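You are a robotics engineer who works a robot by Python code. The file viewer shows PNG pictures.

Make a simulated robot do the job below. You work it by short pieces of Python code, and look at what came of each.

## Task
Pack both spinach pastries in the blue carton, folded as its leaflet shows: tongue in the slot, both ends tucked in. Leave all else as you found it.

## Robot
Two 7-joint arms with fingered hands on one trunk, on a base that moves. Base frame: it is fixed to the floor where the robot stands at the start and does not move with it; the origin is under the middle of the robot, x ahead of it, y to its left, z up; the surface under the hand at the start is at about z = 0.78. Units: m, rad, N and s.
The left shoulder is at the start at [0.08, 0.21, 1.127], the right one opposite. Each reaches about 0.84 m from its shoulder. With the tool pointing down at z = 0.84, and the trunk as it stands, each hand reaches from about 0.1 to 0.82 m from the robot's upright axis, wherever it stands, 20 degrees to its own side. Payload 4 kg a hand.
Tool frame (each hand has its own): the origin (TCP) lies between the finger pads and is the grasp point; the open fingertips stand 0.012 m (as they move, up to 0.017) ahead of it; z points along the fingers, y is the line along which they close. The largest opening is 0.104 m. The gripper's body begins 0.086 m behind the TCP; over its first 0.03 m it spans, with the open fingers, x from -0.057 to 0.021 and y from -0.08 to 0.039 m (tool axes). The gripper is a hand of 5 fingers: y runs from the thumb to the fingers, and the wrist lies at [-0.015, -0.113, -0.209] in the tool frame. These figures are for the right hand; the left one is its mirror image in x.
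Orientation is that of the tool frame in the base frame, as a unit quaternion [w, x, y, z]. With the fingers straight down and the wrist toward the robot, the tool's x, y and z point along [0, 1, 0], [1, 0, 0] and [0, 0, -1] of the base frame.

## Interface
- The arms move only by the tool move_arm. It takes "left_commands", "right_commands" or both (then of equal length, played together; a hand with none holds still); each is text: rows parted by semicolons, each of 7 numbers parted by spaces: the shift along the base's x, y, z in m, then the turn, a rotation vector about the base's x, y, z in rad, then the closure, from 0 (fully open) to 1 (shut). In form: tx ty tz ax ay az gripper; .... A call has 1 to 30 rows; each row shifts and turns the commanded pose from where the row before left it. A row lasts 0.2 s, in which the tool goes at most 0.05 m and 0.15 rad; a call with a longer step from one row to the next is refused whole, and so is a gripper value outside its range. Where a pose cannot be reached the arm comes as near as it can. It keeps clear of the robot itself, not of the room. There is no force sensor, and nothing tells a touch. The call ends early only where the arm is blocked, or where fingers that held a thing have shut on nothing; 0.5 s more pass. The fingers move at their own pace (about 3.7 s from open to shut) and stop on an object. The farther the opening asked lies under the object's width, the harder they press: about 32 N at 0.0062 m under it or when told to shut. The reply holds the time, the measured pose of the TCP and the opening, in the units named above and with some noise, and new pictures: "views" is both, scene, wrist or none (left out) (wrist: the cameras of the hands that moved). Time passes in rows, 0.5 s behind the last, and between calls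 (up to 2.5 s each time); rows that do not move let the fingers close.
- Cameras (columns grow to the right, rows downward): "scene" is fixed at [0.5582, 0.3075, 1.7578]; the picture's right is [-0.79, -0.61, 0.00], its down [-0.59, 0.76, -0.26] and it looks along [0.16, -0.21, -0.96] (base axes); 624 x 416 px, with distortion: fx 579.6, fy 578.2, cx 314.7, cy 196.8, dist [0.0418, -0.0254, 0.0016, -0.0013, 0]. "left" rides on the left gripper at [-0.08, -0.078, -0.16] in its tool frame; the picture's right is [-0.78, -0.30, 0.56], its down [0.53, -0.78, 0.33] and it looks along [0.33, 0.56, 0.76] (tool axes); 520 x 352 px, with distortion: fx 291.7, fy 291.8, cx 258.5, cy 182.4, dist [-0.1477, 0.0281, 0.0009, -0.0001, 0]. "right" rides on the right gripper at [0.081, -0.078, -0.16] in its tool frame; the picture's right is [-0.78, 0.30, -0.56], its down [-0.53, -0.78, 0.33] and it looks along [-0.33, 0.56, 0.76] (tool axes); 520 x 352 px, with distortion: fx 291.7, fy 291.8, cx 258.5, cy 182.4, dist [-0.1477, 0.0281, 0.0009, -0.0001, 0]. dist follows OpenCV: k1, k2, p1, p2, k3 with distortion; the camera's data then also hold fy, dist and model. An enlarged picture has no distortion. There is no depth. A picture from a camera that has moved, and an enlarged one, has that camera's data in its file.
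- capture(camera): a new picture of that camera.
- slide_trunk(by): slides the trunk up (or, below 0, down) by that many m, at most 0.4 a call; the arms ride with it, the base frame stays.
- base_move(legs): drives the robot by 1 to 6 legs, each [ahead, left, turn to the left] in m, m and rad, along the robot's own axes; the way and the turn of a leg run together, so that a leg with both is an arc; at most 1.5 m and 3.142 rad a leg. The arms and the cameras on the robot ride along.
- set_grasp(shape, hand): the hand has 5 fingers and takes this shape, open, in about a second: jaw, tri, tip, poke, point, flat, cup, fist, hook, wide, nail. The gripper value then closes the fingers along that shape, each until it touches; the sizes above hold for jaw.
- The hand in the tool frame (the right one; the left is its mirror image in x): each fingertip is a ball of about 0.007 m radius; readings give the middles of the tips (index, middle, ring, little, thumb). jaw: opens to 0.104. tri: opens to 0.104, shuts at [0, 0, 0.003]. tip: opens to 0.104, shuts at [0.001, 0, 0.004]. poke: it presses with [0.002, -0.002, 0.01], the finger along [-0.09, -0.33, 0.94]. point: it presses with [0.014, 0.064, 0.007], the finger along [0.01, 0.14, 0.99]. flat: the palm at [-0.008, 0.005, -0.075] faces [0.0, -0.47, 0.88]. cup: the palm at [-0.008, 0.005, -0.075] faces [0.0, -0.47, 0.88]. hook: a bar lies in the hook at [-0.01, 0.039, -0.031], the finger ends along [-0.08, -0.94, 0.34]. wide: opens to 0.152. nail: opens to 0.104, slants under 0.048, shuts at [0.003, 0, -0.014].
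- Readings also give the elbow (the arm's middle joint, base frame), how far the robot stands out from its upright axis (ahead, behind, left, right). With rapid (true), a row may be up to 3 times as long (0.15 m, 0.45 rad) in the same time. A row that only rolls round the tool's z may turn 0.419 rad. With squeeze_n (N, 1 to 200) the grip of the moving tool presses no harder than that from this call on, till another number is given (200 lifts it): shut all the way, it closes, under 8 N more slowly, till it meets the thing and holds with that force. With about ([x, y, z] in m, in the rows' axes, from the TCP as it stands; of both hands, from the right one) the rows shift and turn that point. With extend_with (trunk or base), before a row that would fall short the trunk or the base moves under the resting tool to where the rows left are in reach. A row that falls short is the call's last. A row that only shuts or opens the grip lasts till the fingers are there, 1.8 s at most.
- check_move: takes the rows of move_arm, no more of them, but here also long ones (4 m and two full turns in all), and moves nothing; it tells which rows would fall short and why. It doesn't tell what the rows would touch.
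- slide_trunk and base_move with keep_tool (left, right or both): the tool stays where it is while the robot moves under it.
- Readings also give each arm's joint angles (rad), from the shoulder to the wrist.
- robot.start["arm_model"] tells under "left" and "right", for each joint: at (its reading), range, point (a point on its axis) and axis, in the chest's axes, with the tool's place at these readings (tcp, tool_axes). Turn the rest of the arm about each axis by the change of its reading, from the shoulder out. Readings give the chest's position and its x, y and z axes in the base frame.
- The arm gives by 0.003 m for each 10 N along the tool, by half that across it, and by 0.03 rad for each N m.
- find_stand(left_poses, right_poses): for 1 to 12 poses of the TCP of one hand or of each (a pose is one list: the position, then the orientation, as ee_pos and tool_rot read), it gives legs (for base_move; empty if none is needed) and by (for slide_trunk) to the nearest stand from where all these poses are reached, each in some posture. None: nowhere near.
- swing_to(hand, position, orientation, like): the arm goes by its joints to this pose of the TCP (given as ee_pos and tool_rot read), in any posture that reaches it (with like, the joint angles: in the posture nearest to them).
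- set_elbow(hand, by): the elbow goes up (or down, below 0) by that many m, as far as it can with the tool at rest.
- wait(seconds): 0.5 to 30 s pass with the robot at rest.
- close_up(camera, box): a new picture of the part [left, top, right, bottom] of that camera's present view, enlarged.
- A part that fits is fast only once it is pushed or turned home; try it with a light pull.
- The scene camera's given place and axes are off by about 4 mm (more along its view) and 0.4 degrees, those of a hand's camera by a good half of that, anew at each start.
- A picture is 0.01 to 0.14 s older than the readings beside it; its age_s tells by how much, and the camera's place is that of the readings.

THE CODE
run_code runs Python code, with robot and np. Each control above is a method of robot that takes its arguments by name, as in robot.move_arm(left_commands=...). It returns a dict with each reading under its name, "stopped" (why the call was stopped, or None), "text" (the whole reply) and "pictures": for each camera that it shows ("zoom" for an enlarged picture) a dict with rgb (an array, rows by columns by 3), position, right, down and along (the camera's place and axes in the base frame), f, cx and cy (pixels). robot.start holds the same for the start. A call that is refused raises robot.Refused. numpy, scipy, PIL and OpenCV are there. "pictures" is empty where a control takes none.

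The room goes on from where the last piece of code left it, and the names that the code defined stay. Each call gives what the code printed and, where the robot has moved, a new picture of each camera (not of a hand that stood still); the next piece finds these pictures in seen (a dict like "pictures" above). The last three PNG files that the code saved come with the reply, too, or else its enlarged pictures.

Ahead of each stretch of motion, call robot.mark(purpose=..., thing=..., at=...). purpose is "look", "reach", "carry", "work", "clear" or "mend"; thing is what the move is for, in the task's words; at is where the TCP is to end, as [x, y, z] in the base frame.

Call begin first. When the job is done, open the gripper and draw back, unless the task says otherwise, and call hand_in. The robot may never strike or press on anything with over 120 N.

Request:
begin()

```text
The code runs in /workdir/runs/start0.
clock: 0.0
left_ee_pos: [0.4598, 0.2515, 0.9276]
left_tool_rot: [-0.001, 0.708, 0.707, 0.001]
left_grip_width: 0.1038
left_shape: jaw
left_fingertips: [[-0.006, 0.0581, 0.0026], [0.0113, 0.0589, 0.0042], [0.0273, 0.0601, -0.0003], [0.0437, 0.057, -0.0187], [-0.0001, -0.0593, 0.0021]]
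left_joint angles: [0.201, 0.571, 0.016, 2.08, 0.134, -2.012, -0.119]
left_elbow: [0.2226, 0.2379, 0.8636]
right_ee_pos: [0.4964, -0.2236, 0.9435]
right_tool_rot: [-0.001, 0.708, 0.707, -0.001]
right_grip_width: 0.1036
right_shape: jaw
right_fingertips: [[0.0062, 0.0584, 0.0028], [-0.0112, 0.0591, 0.0042], [-0.0277, 0.0588, -0.0001], [-0.043, 0.0571, -0.0192], [-0.0001, -0.0588, 0.0018]]
right_joint angles: [0.007, 0.684, 0.108, 1.957, 0.0, -1.993, -0.113]
right_elbow: [0.2529, -0.2103, 0.8801]
trunk travel left (down, up): [-0.502, 0.338]
robot x, y, heading: [-0.002, 0.0019, 0.002]
stands out: [0.572, 0.27, 0.315, 0.287]
chest position: [0.0027, 0.0, 1.1284]
chest axes: [[1.0, 0.0, -0.0025], [0.0, 1.0, -0.0001], [0.0025, 0.0001, 1.0]]
at 0 s; pictures: scene, right, left
```

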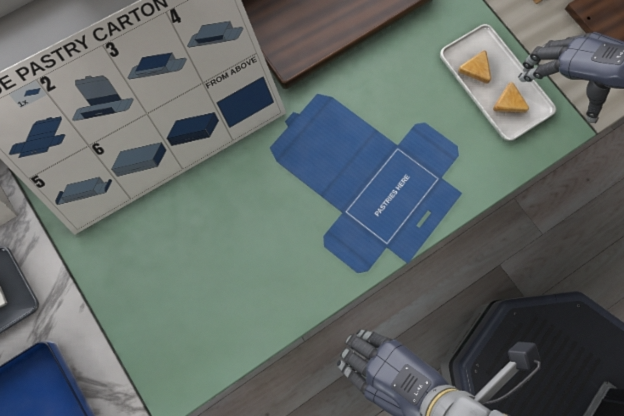

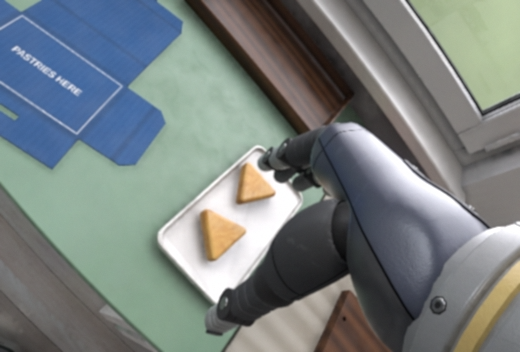

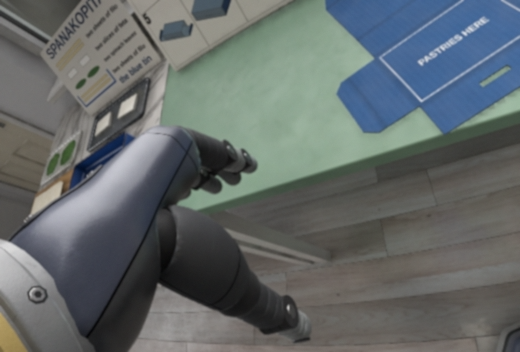

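```python
from PIL import Image
import cv2, json
print(robot.start.keys())
print(robot.start['arm_model'])
def zoom(cam, box, name):
    r = robot.close_up(camera=cam, box=box)
    p = r['pictures']['zoom']
    Image.fromarray(p['rgb']).save(name)
    return p
z1 = zoom('scene',[0,0,300,240],'z1.png')
print({k:v for k,v in z1.items() if k!='rgb'}, z1['rgb'].shape)
z2 = zoom('scene',[255,80,480,285],'z2.png')
z3 = zoom('scene',[425,10,575,150],'z3.png')
```

```text
dict_keys(['stopped', 'text', 'clock', 'left_ee_pos', 'left_tool_rot', 'left_grip_width', 'left_shape', 'left_fingertips', 'left_joint angles', 'left_elbow', 'right_ee_pos', 'right_tool_rot', 'right_grip_width', 'right_shape', 'right_fingertips', 'right_joint angles', 'right_elbow', 'trunk travel left (down, up)', 'robot x, y, heading', 'stands out', 'chest position', 'chest axes', 'pictures', 'arm_model'])
{'left': {'at': [0.20089, 0.57072, 0.01571, 2.08096, 0.13456, -2.01271, -0.11886], 'range': [[-1.8675, 1.8675], [-1.15192, 2.16421], [-2.56563, 2.56563], [0.03491, 2.56563], [-2.86234, 2.86234], [-2.00713, 2.00713], [-3.00197, 3.00197]], 'point': [[0.077, 0.2099, 0.0703], [0.0772, 0.2099, 0.0003], [0.125, 0.2196, -0.0753], [0.2203, 0.2386, -0.2626], [0.2467, 0.2452, -0.1684], [0.3398, 0.2671, 0.0118], [0.3821, 0.2671, -0.0439]], 'axis': [[-0.0025, -0.0001, 1.0], [0.1996, -0.9799, 0.0004], [-0.5315, -0.1079, 0.8402], [0.2125, -0.9771, 0.0089], [-0.456, -0.1072, -0.8835], [0.0945, -0.9929, 0.0717], [-0.6049, -0.0001, 0.7963]], 'slides': [False, False, False, False, False, False, False], 'tcp': [0.454, 0.2521, -0.1969], 'tool_axes': [[-0.0001, 1.0, 0.0001], [1.0, 0.0001, 0.0039], [0.0039, 0.0001, -1.0]]}, 'right': {'at': [0.00628, 0.68417, 0.10891, 1.95599, -0.00052, -1.99317, -0.11397], 'range': [[-1.8675, 1.8675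], [-1.15192, 2.16421], [-2.56563, 2.56563], [0.03491, 2.56563], [-2.86234, 2.86234], [-2.00713, 2.00713], [-3.00197, 3.00197]], 'point': [[0.077, -0.2101, 0.0703], [0.0772, -0.2101, 0.0003], [0.1343, -0.2105, -0.0693], [0.252, -0.209, -0.2444], [0.28, -0.2181, -0.1508], [0.3766, -0.2392, 0.0276], [0.4189, -0.2393, -0.0281]], 'axis': [[0.0025, 0.0001, -1.0], [-0.0062, -1.0, -0.0001], [0.6339, -0.0039, -0.7734], [-0.0903, -0.9935, -0.0691], [0.4736, -0.1038, 0.8746], [-0.0908, -0.9935, -0.0688], [0.6049, -0.0002, -0.7963]], 'slides': [False, False, False, False, False, False, False], 'tcp': [0.4909, -0.2243, -0.1812], 'tool_axes': [[0.0003, 1.0, 0.0], [1.0, -0.0003, 0.0039], [0.0039, 0.0, -1.0]]}}
{'position': array([0.5582, 0.3075, 1.7578]), 'right': array([-0.7888, -0.6146,  0.    ]), 'down': array([-0.593,  0.761, -0.263]), 'along': array([ 0.1617, -0.2075, -0.9648]), 'f': 999.9, 'cx': 572.2, 'cy': 339.2, 'age_s': 0.044} (414, 624, 3)
at 0 s; pictures: z1.png, z2.png, z3.png
```

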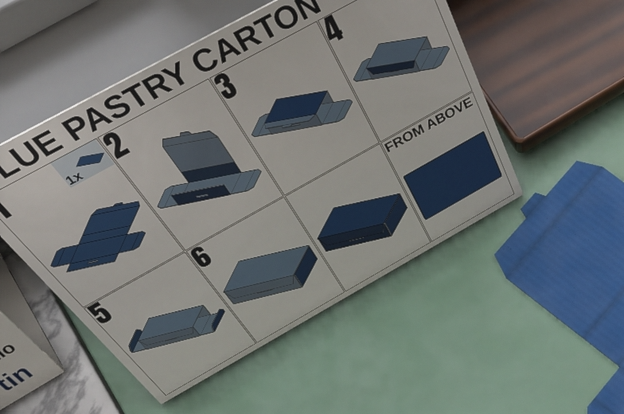

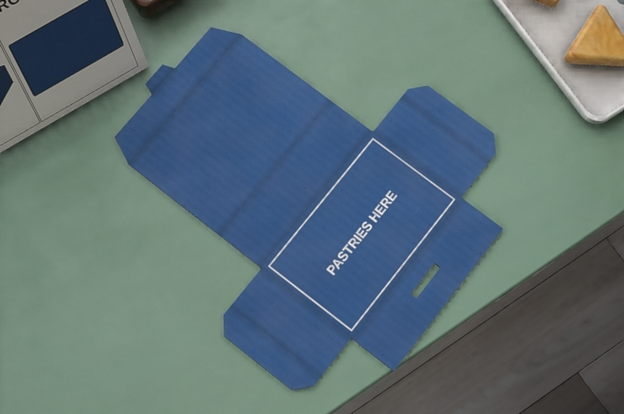

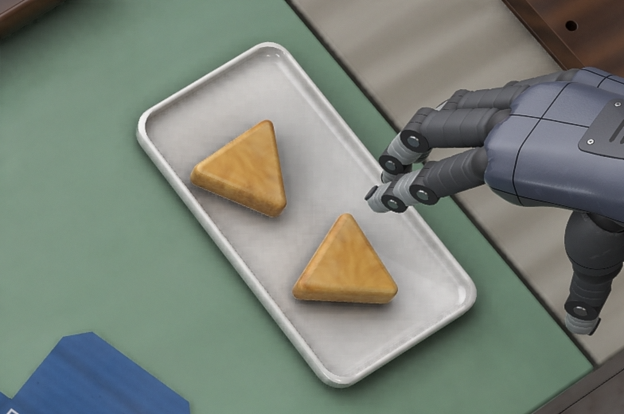

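```python
def zm(cam, box):
    return robot.close_up(camera=cam, box=box)['pictures']['zoom']
boxes=[[0,100,90,165],[55,62,150,130],[112,35,202,95],[172,5,262,65],[40,160,130,220],[95,130,185,190],[150,100,240,160],[200,70,290,130]]
ims=[zm('scene',b)['rgb'] for b in boxes]
print([i.shape for i in ims])
def grid(ims, n):
    h=max(i.shape[0] for i in ims); w=max(i.shape[1] for i in ims)
    rows=(len(ims)+n-1)//n
    G=np.zeros((h*rows,w*n,3),np.uint8)
    for k,i in enumerate(ims):
        G[(k//n)*h:(k//n)*h+i.shape[0],(k%n)*w:(k%n)*w+i.shape[1]]=i
    return G
Image.fromarray(grid(ims[:4],2)).save('a.png')
Image.fromarray(grid(ims[4:],2)).save('b.png')
```

```text
[(414, 624, 3), (414, 624, 3), (414, 624, 3), (414, 624, 3), (414, 624, 3), (414, 624, 3), (414, 624, 3), (414, 624, 3)]
at 0 s; pictures: a.png, b.png
```

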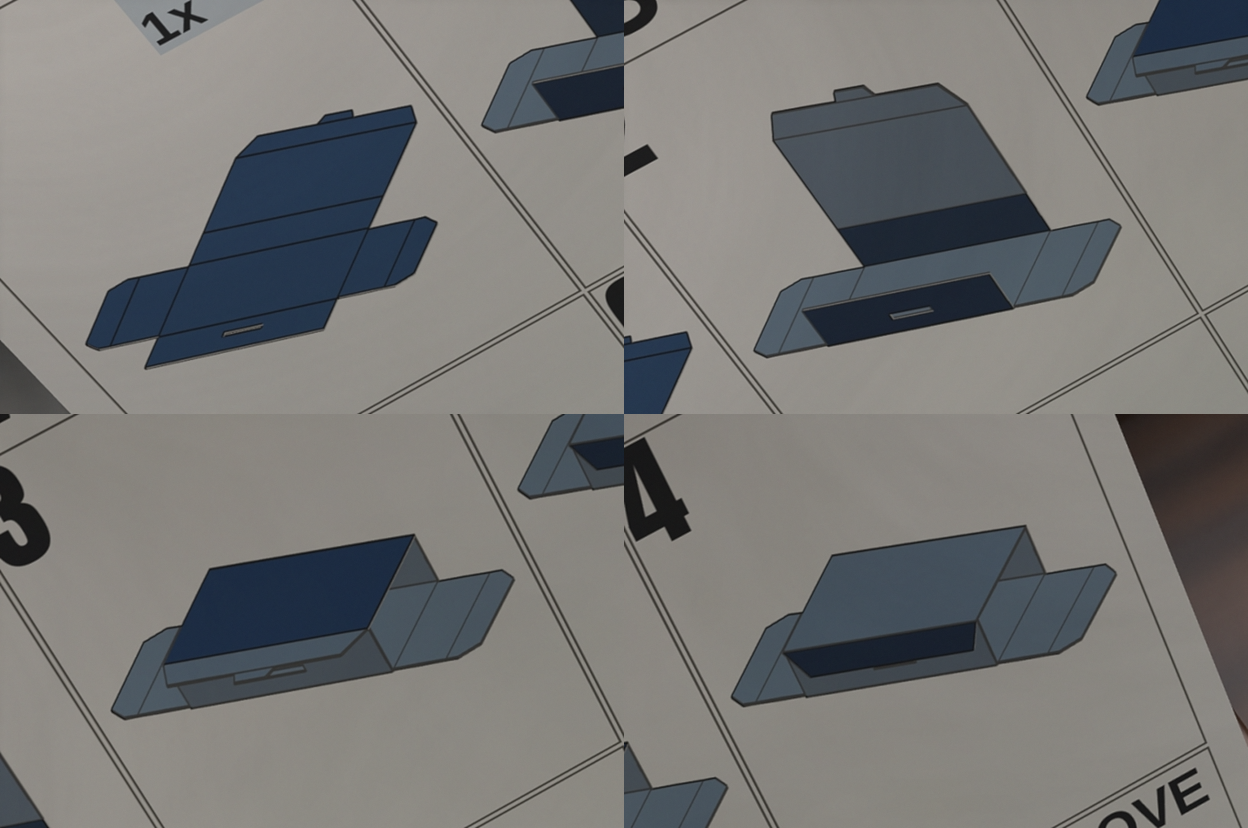

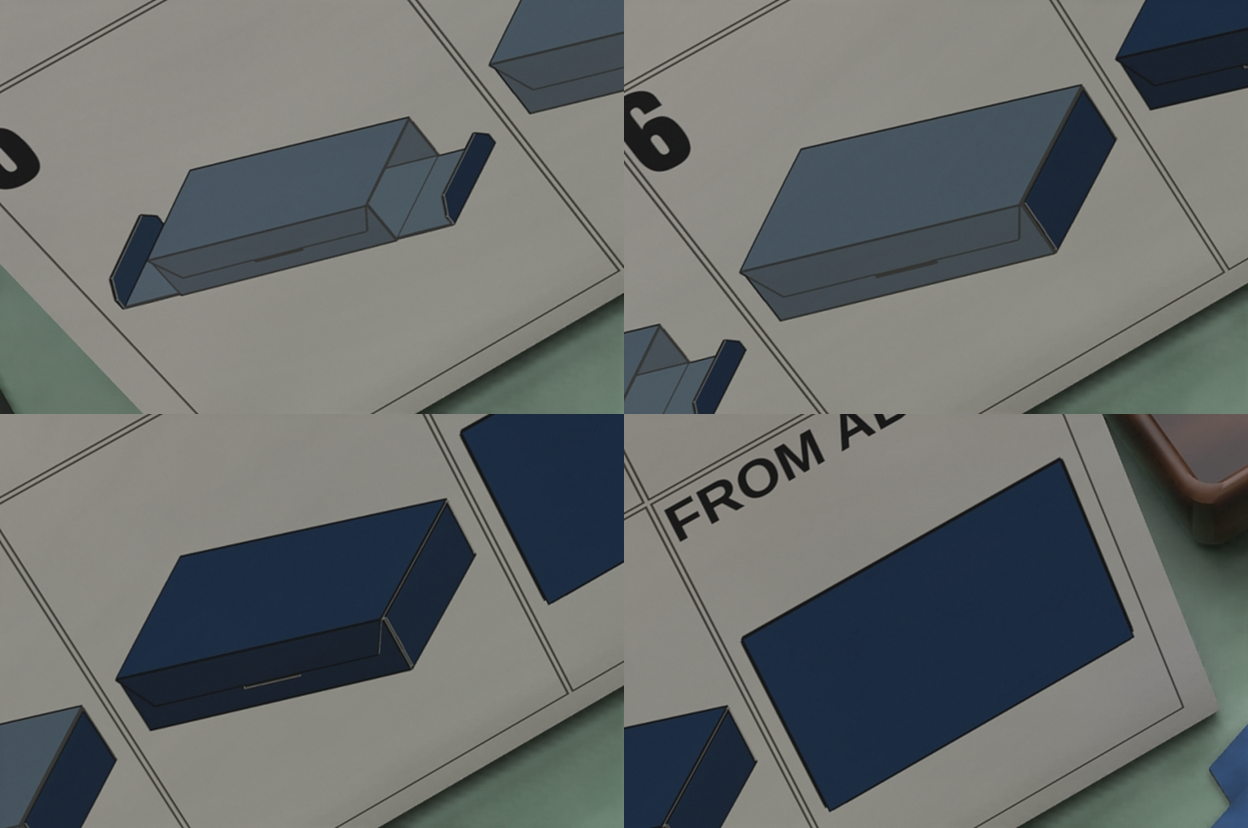

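```python
boxes=[[262,85,352,145],[262,125,352,185],[310,215,400,275],[380,190,470,250],[385,115,475,175],[370,215,460,275]]
Z=[zm('scene',b) for b in boxes]
Image.fromarray(grid([z['rgb'] for z in Z],2)).save('a.png')
zl=zm('left',[310,0,520,140]); zr=zm('right',[0,0,240,175])
Image.fromarray(grid([zl['rgb'],zr['rgb']],2)).save('b.png')
boxes=[[120,50,190,90],[65,70,135,125],[15,110,75,160],[180,15,250,55]]
Image.fromarray(grid([zm('scene',b)['rgb'] for b in boxes],2)).save('c.png')
```

```text
at 0 s; pictures: a.png, b.png, c.png
```

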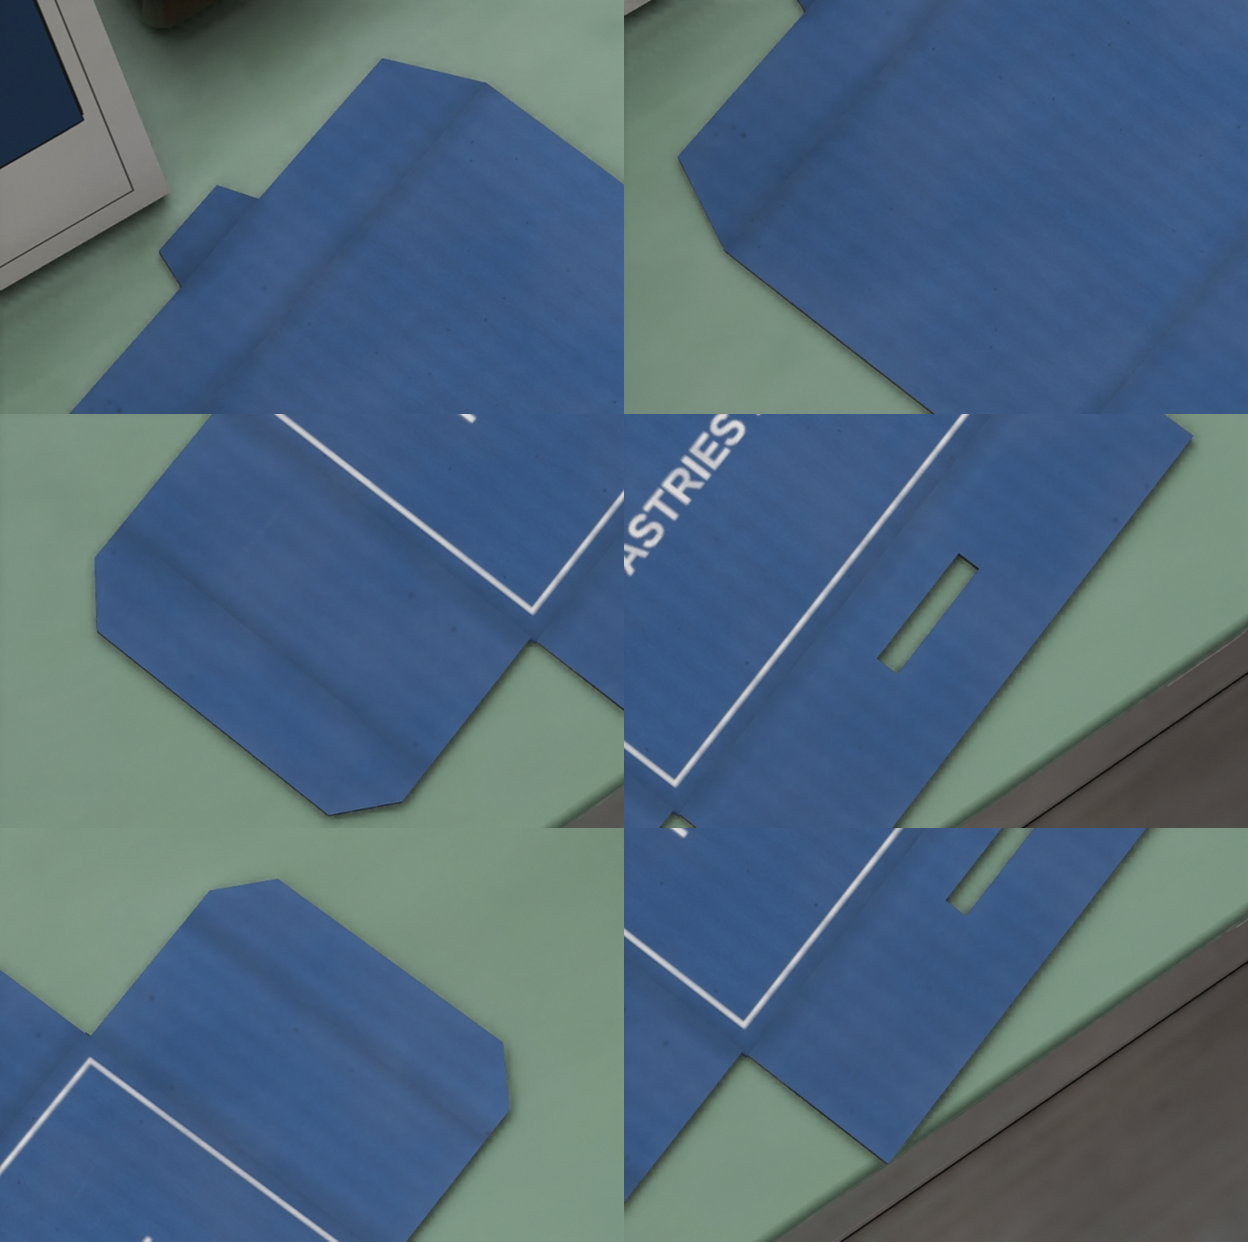

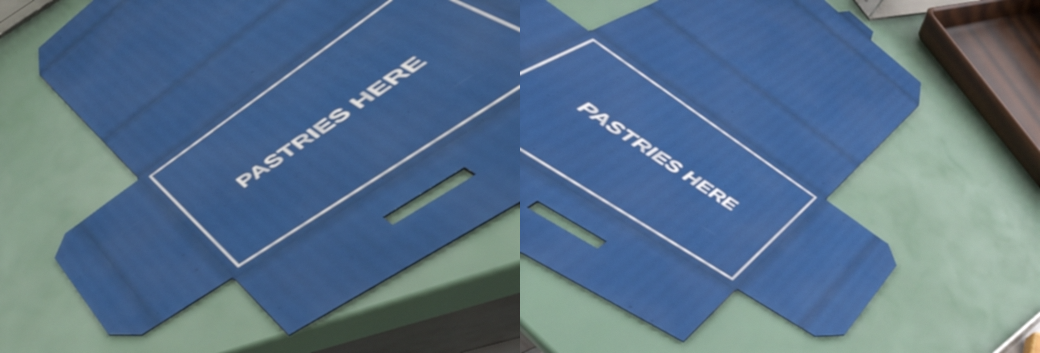

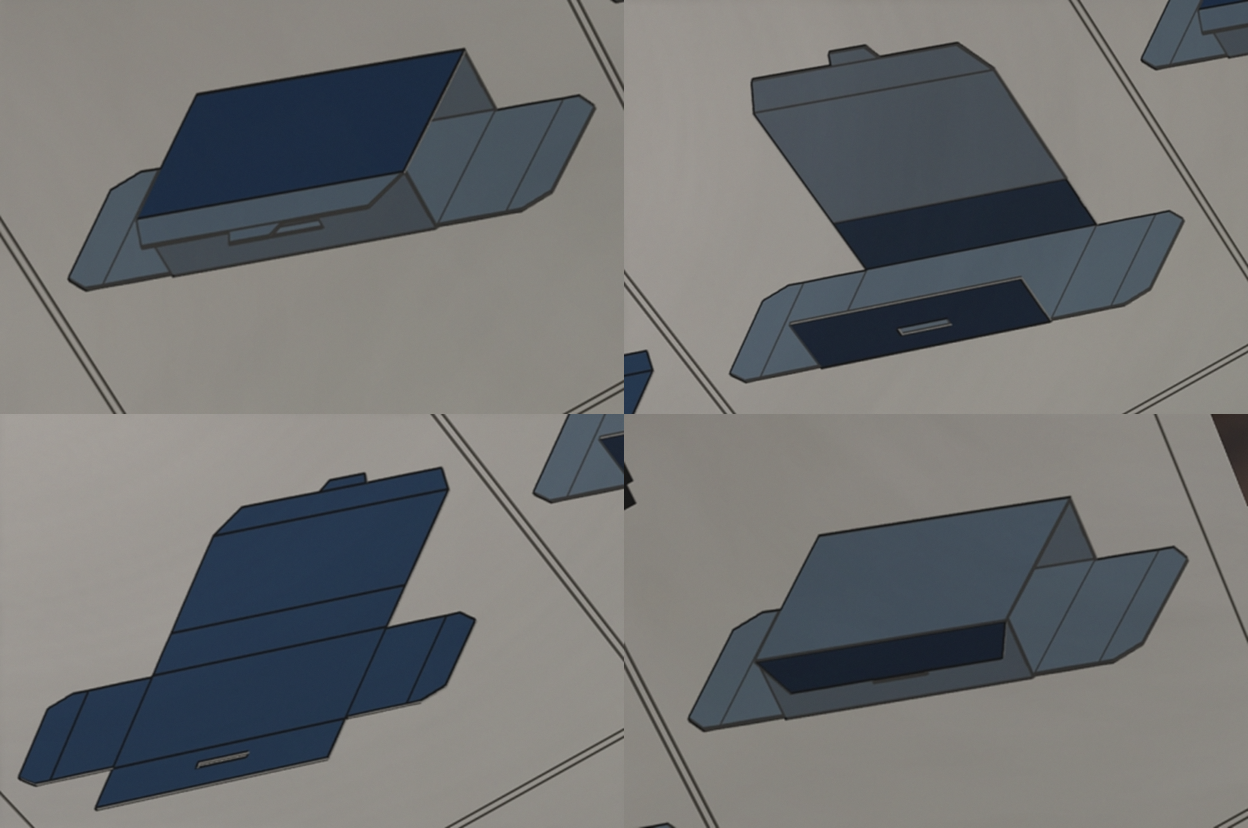

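```python
from scipy.spatial.transform import Rotation as Rot
np.set_printoptions(precision=4, suppress=True, linewidth=160)
def ray(p,u,v):
    if p.get('dist') is not None:
        K=np.array([[p['f'],0,p['cx']],[0,p.get('fy',p['f']),p['cy']],[0,0,1]])
        xy=cv2.undistortPoints(np.array([[[u,v]]],float),K,np.array(p['dist'],float))[0,0]
    else:
        xy=np.array([(u-p['cx'])/p['f'],(v-p['cy'])/p['f']])
    d=np.array(p['right'])*xy[0]+np.array(p['down'])*xy[1]+np.array(p['along'])
    return np.array(p['position'],float), d/np.linalg.norm(d)
def onz(p,u,v,z):
    o,d=ray(p,u,v); return o+d*(z-o[2])/d[2]
def proj(p,P):
    P=np.atleast_2d(P)-np.array(p['position'])
    c=np.stack([P@np.array(p['right']),P@np.array(p['down']),P@np.array(p['along'])],1)
    x=c[:,0]/c[:,2]; y=c[:,1]/c[:,2]
    if p.get('dist') is not None:
        k1,k2,p1,p2,k3=p['dist']; r2=x*x+y*y; g=1+k1*r2+k2*r2**2+k3*r2**3
        x,y=x*g+2*p1*x*y+p2*(r2+2*x*x), y*g+p1*(r2+2*y*y)+2*p2*x*y
    return np.stack([p['cx']+p['f']*x,p['cy']+p.get('fy',p['f'])*y],1)
def tri(obs):
    A=np.zeros((3,3));b=np.zeros(3);R=[]
    for p,u,v in obs:
        o,d=ray(p,u,v);M=np.eye(3)-np.outer(d,d);A+=M;b+=M@o;R.append((o,M))
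    X=np.linalg.solve(A,b)
    return X,[float(np.linalg.norm(M@(X-o))) for o,M in R]
print({k:v for k,v in robot.start['pictures']['left'].items() if k!='rgb'})
print({k:v for k,v in zl.items() if k!='rgb'})
# white rectangle corners: back-left, front-left, back-right, front-right
print(tri([(z2,269,266),(zl,150,177),(zr,593-520,39)]))
print(tri([(z2,352,330),(zl,238,266)]))
print(tri([(z2,373,139),(zr,816-520,197)]))
print(tri([(z2,454,199),(zr,733-520,279)]))
def topmap(p,x0,x1,y0,y1,z,res):
    xs=np.arange(x1,x0,-res); ys=np.arange(y1,y0,-res)
    X,Y=np.meshgrid(xs,ys,indexing='ij')
    uv=proj(p,np.stack([X.ravel(),Y.ravel(),np.full(X.size,z)],1)).reshape(X.shape+(2,)).astype(np.float32)
    return cv2.remap(p['rgb'],uv[...,0],uv[...,1],cv2.INTER_CUBIC)
sc=robot.start['pictures']['scene']
M=topmap(sc,0.3,1.2,-0.5,0.7,0.78,0.001)
for x in np.arange(0.3,1.2,0.1):
    r=int(round((1.2-x)/0.001)); cv2.line(M,(0,r),(1199,r),(255,255,0),1); cv2.putText(M,'%.1f'%x,(2,r-2),0,0.5,(255,255,0))
for y in np.arange(-0.5,0.7,0.1):
    c=int(round((0.7-y)/0.001)); cv2.line(M,(c,0),(c,899),(255,255,0),1); cv2.putText(M,'%.1f'%y,(c+2,12),0,0.5,(255,255,0))
Image.fromarray(M).save('a.png')
```

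```text
{'position': array([0.382 , 0.1707, 1.0873]), 'right': array([-0.2965, -0.7768, -0.5555]), 'down': array([-0.7781,  0.5337, -0.3311]), 'along': array([ 0.5536,  0.3341, -0.7628]), 'f': 291.7, 'cx': 258.5, 'cy': 182.4, 'fy': 291.8, 'dist': array([-0.1477,  0.0281,  0.0009, -0.0001,  0.    ]), 'model': 'radial', 'age_s': 0.029}
{'position': array([0.382 , 0.1707, 1.0873]), 'right': array([-0.2965, -0.7768, -0.5555]), 'down': array([-0.7781,  0.5337, -0.3311]), 'along': array([ 0.5536,  0.3341, -0.7628]), 'f': 572.8, 'cx': -102.1, 'cy': 435.7, 'age_s': 0.029}
(array([0.6591, 0.0849, 0.7822]), [0.0032723589861066425, 0.0031257559580985064, 0.002918198316022622])
(array([0.5732, 0.083 , 0.7745]), [0.001984349675575938, 0.001984349675575905])
(array([ 0.6584, -0.0627,  0.7797]), [0.0020197884353628007, 0.0020197884353630566])
(array([ 0.5695, -0.0613,  0.7794]), [0.0023082966566220628, 0.002308296656622043])
at 0 s; pictures: a.png
```

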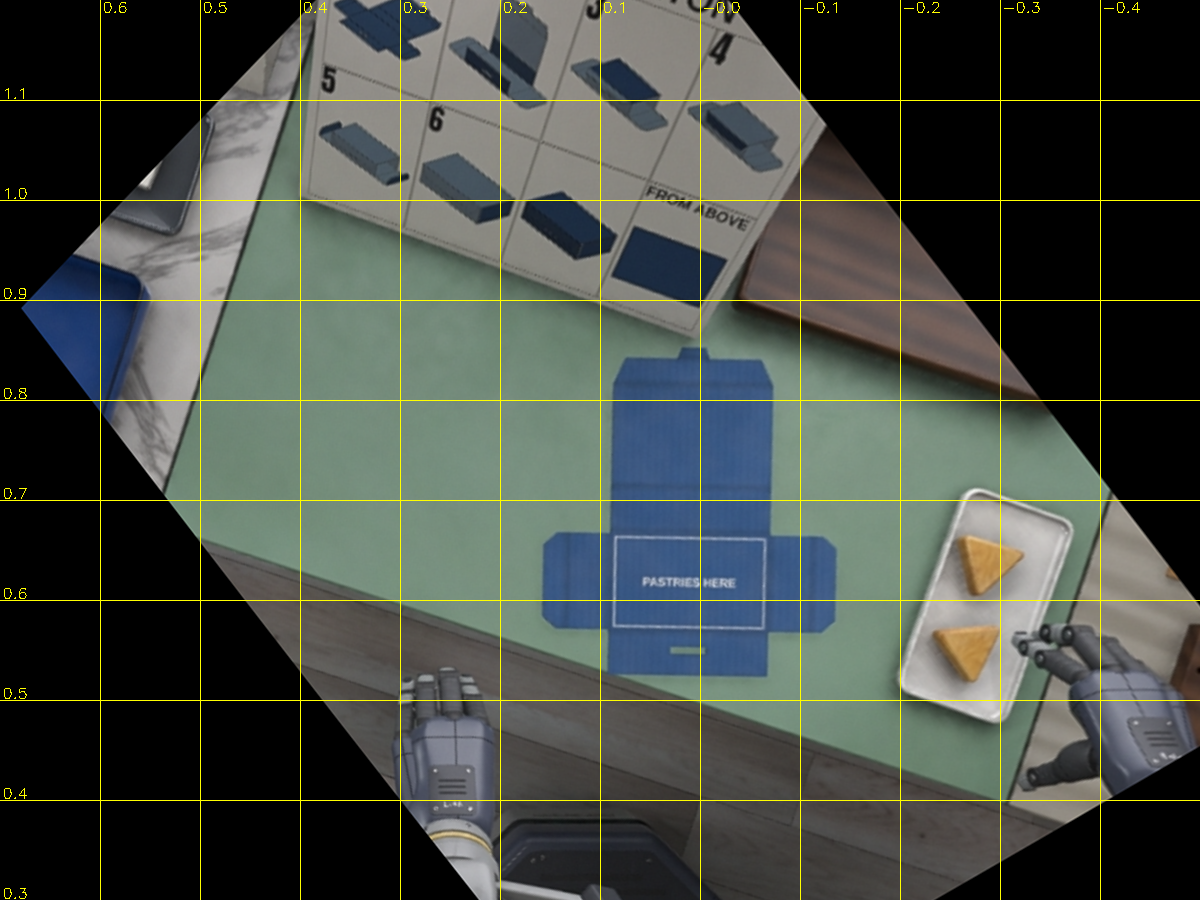

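```python
def himap(cam,x0,x1,y0,y1,z,res=0.0003,tile=0.11,gridstep=0.01):
    full=robot.capture(camera=cam)['pictures'][cam]
    H,W=full['rgb'].shape[:2]
    xs=np.arange(x1,x0,-res); ys=np.arange(y1,y0,-res)
    out=np.zeros((len(xs),len(ys),3),np.uint8)
    n=int(tile/res)
    for i in range(0,len(xs),n):
        for j in range(0,len(ys),n):
            X,Y=np.meshgrid(xs[i:i+n],ys[j:j+n],indexing='ij')
            P=np.stack([X.ravel(),Y.ravel(),np.full(X.size,z)],1)
            uv=proj(full,P)
            b=[max(0,uv[:,0].min()-3),max(0,uv[:,1].min()-3),min(W,uv[:,0].max()+3),min(H,uv[:,1].max()+3)]
            if b[2]-b[0]<8 or b[3]-b[1]<8: continue
            p=zm(cam,[int(b[0]),int(b[1]),int(b[2]),int(b[3])])
            uv=proj(p,P).reshape(X.shape+(2,)).astype(np.float32)
            out[i:i+n,j:j+n]=cv2.remap(p['rgb'],uv[...,0],uv[...,1],cv2.INTER_CUBIC)
    if gridstep:
        ov=out.copy()
        for x in np.arange(np.ceil(x0/gridstep)*gridstep,x1,gridstep):
            r=int(round((x1-x)/res)); cv2.line(ov,(0,r),(out.shape[1],r),(255,255,0),1)
        for y in np.arange(np.ceil(y0/gridstep)*gridstep,y1,gridstep):
            c=int(round((y1-y)/res)); cv2.line(ov,(c,0),(c,out.shape[0]),(255,255,0),1)
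        out=(out*0.8+ov*0.2).astype(np.uint8)
        for x in np.arange(np.ceil(x0/gridstep/2)*gridstep*2,x1,gridstep*2):
            r=int(round((x1-x)/res)); cv2.putText(out,'%.2f'%x,(2,r-2),0,0.4,(255,255,0))
        for y in np.arange(np.ceil(y0/gridstep/2)*gridstep*2,y1,gridstep*2):
            c=int(round((y1-y)/res)); cv2.putText(out,'%.2f'%y,(c+2,12),0,0.4,(255,255,0))
    return out
M=himap('scene',0.51,0.87,-0.15,0.18,0.781,res=0.0003,tile=0.09)
Image.fromarray(M).save('a.png'); print(M.shape)
```

```text
(1200, 1100, 3)
at 0 s; pictures: a.png
```

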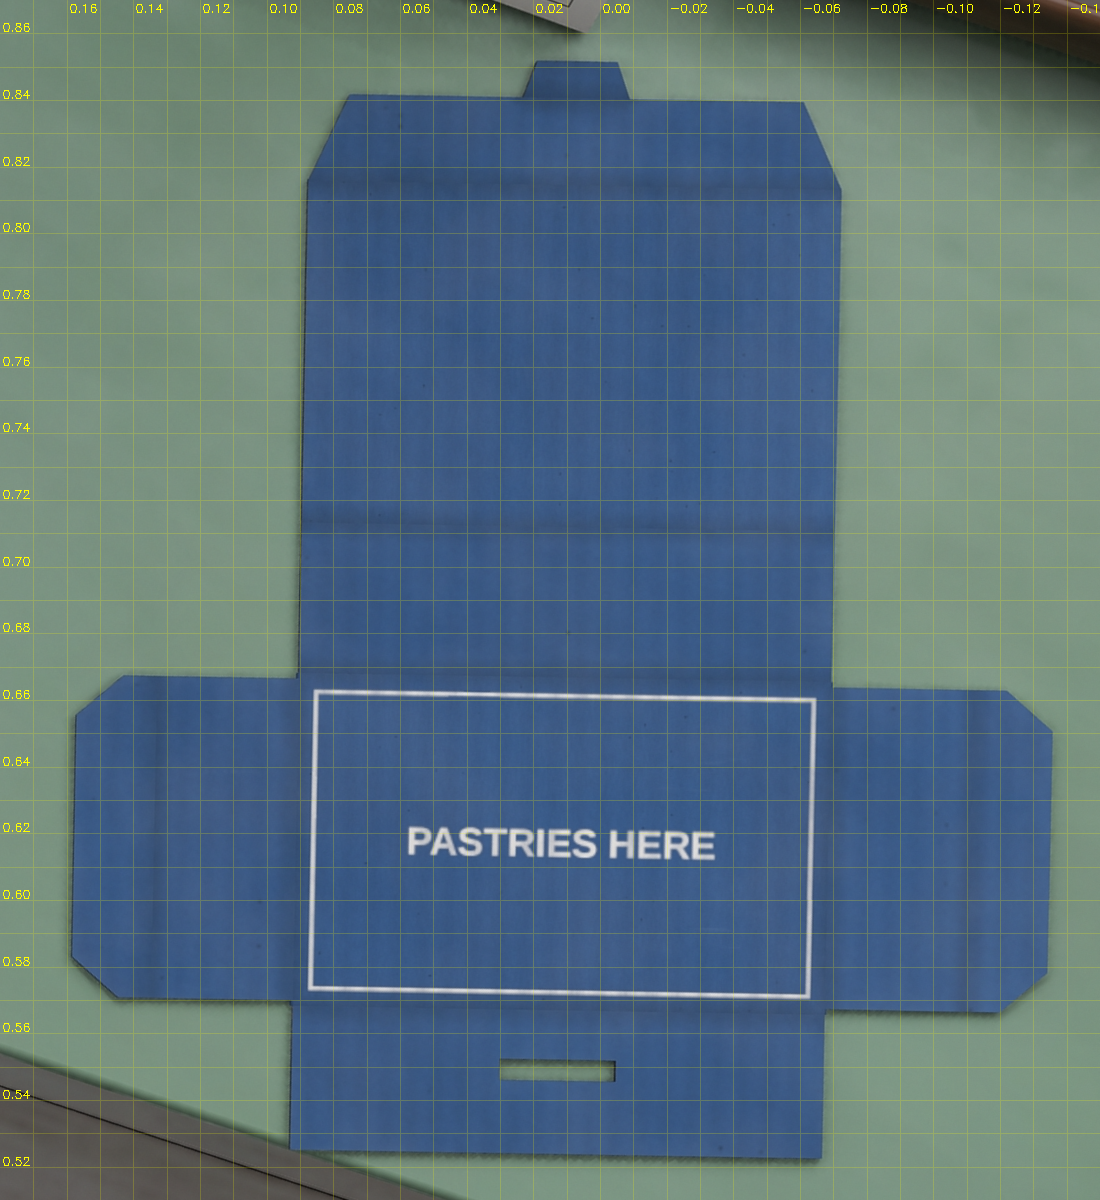

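```python
ML=himap('left',0.51,0.87,-0.15,0.18,0.781,res=0.0003,tile=0.09)
MR=himap('right',0.51,0.87,-0.15,0.18,0.781,res=0.0003,tile=0.09)
Image.fromarray(ML).save('a.png');Image.fromarray(MR).save('b.png')
```

```text
at 0 s; pictures: a.png, b.png
```

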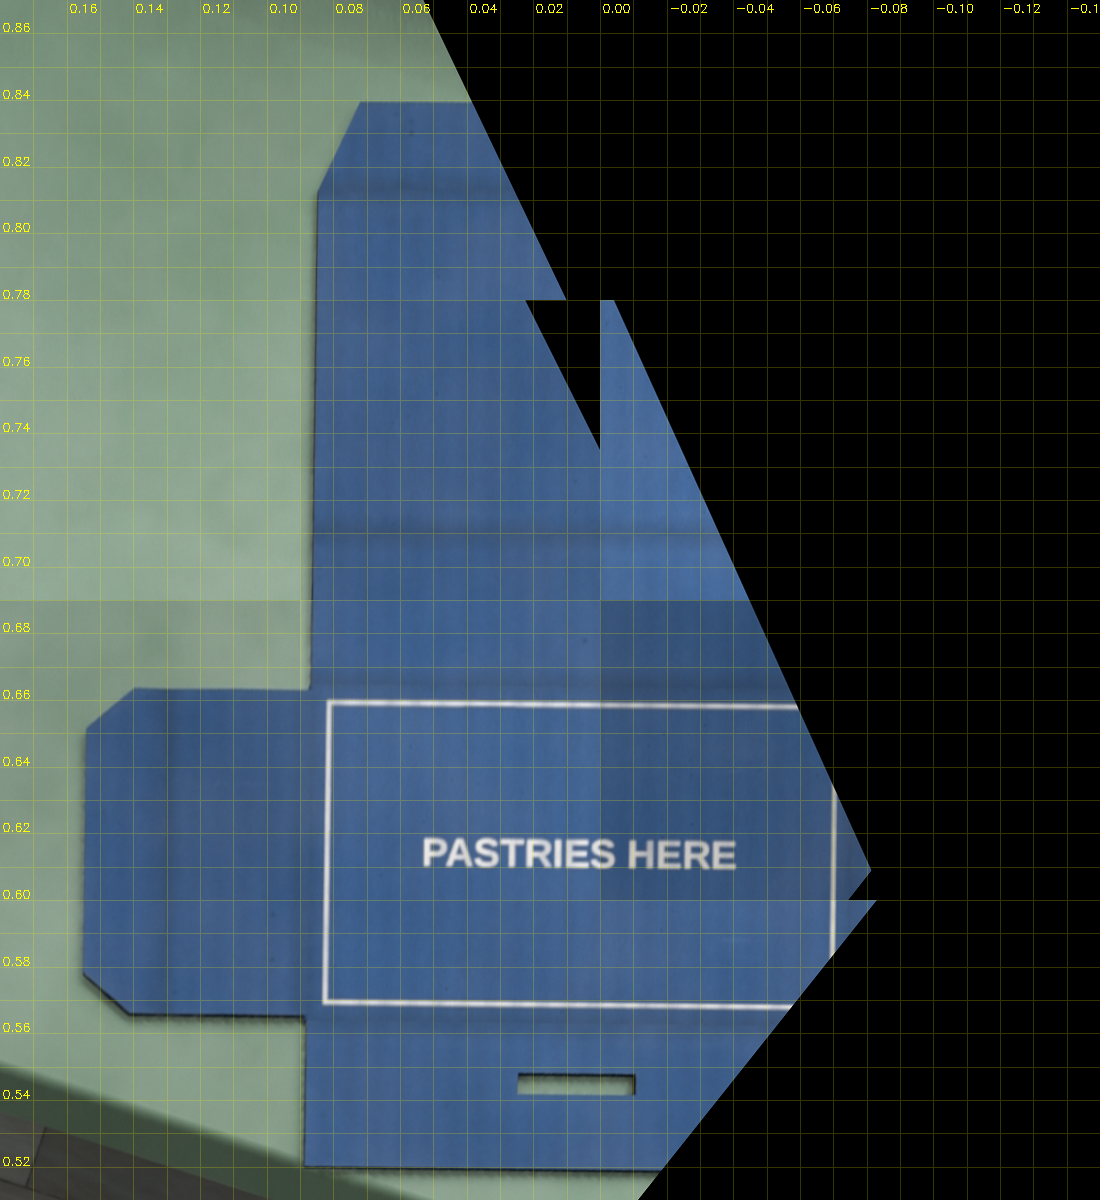

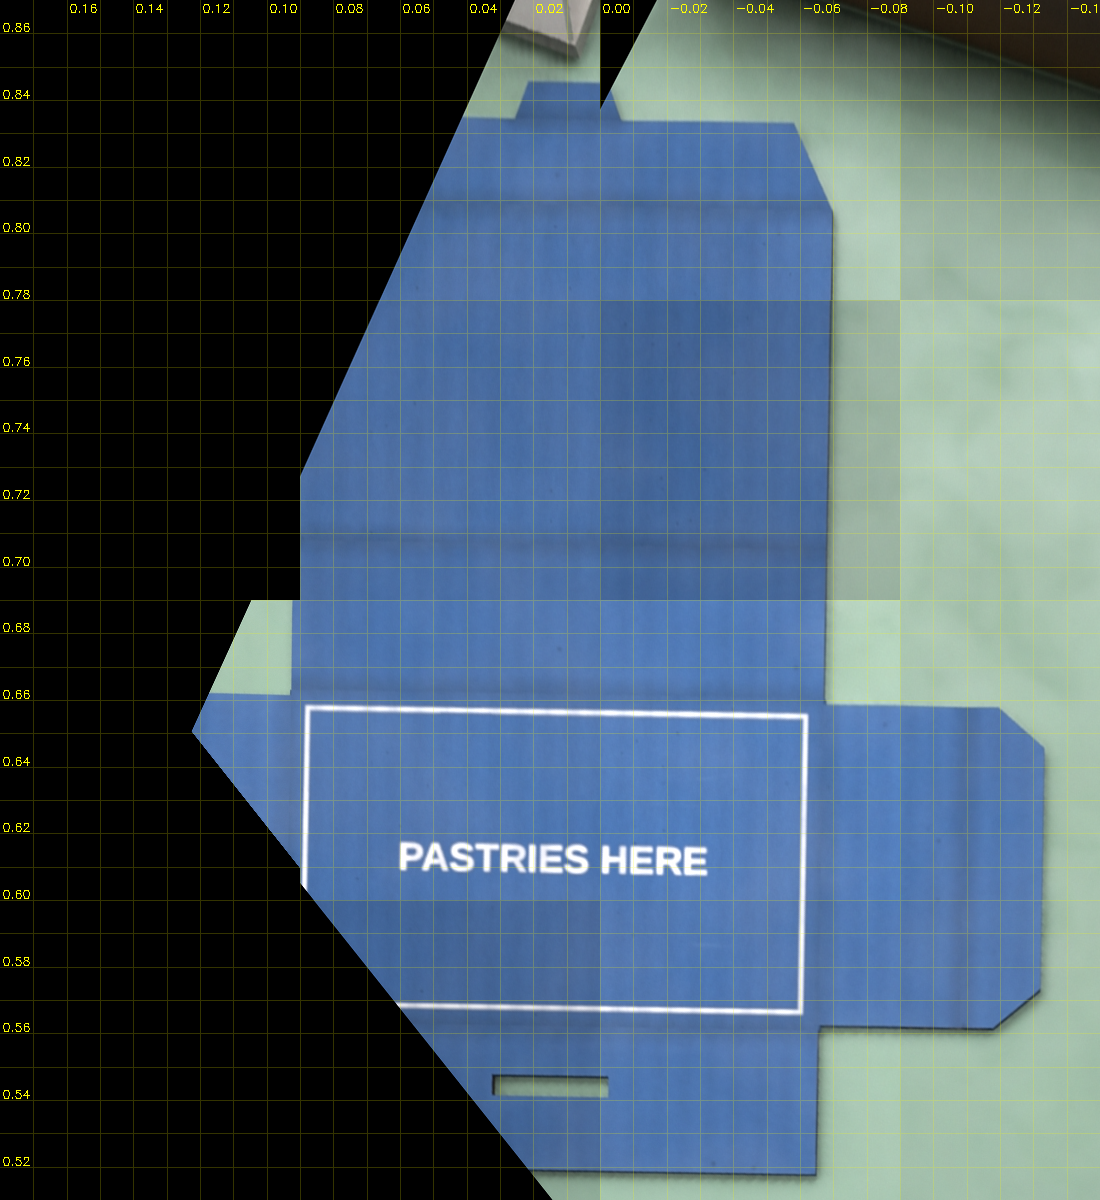

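```python
ims=[zm('scene',[510,35,600,95])['rgb'],zm('scene',[560,75,624,130])['rgb'],zm('right',[245,120,345,195])['rgb'],zm('right',[185,270,285,345])['rgb'],zm('left',[180,130,280,200])['rgb'],zm('scene',[325,320,425,400])['rgb']]
Image.fromarray(grid(ims,2)).save('a.png')
zp=zm('right',[170,140,310,280]); zs=zm('scene',[450,40,540,125])
Image.fromarray(grid([zp['rgb'],zs['rgb']],2)).save('b.png')
```

```text
at 0 s; pictures: a.png, b.png
```

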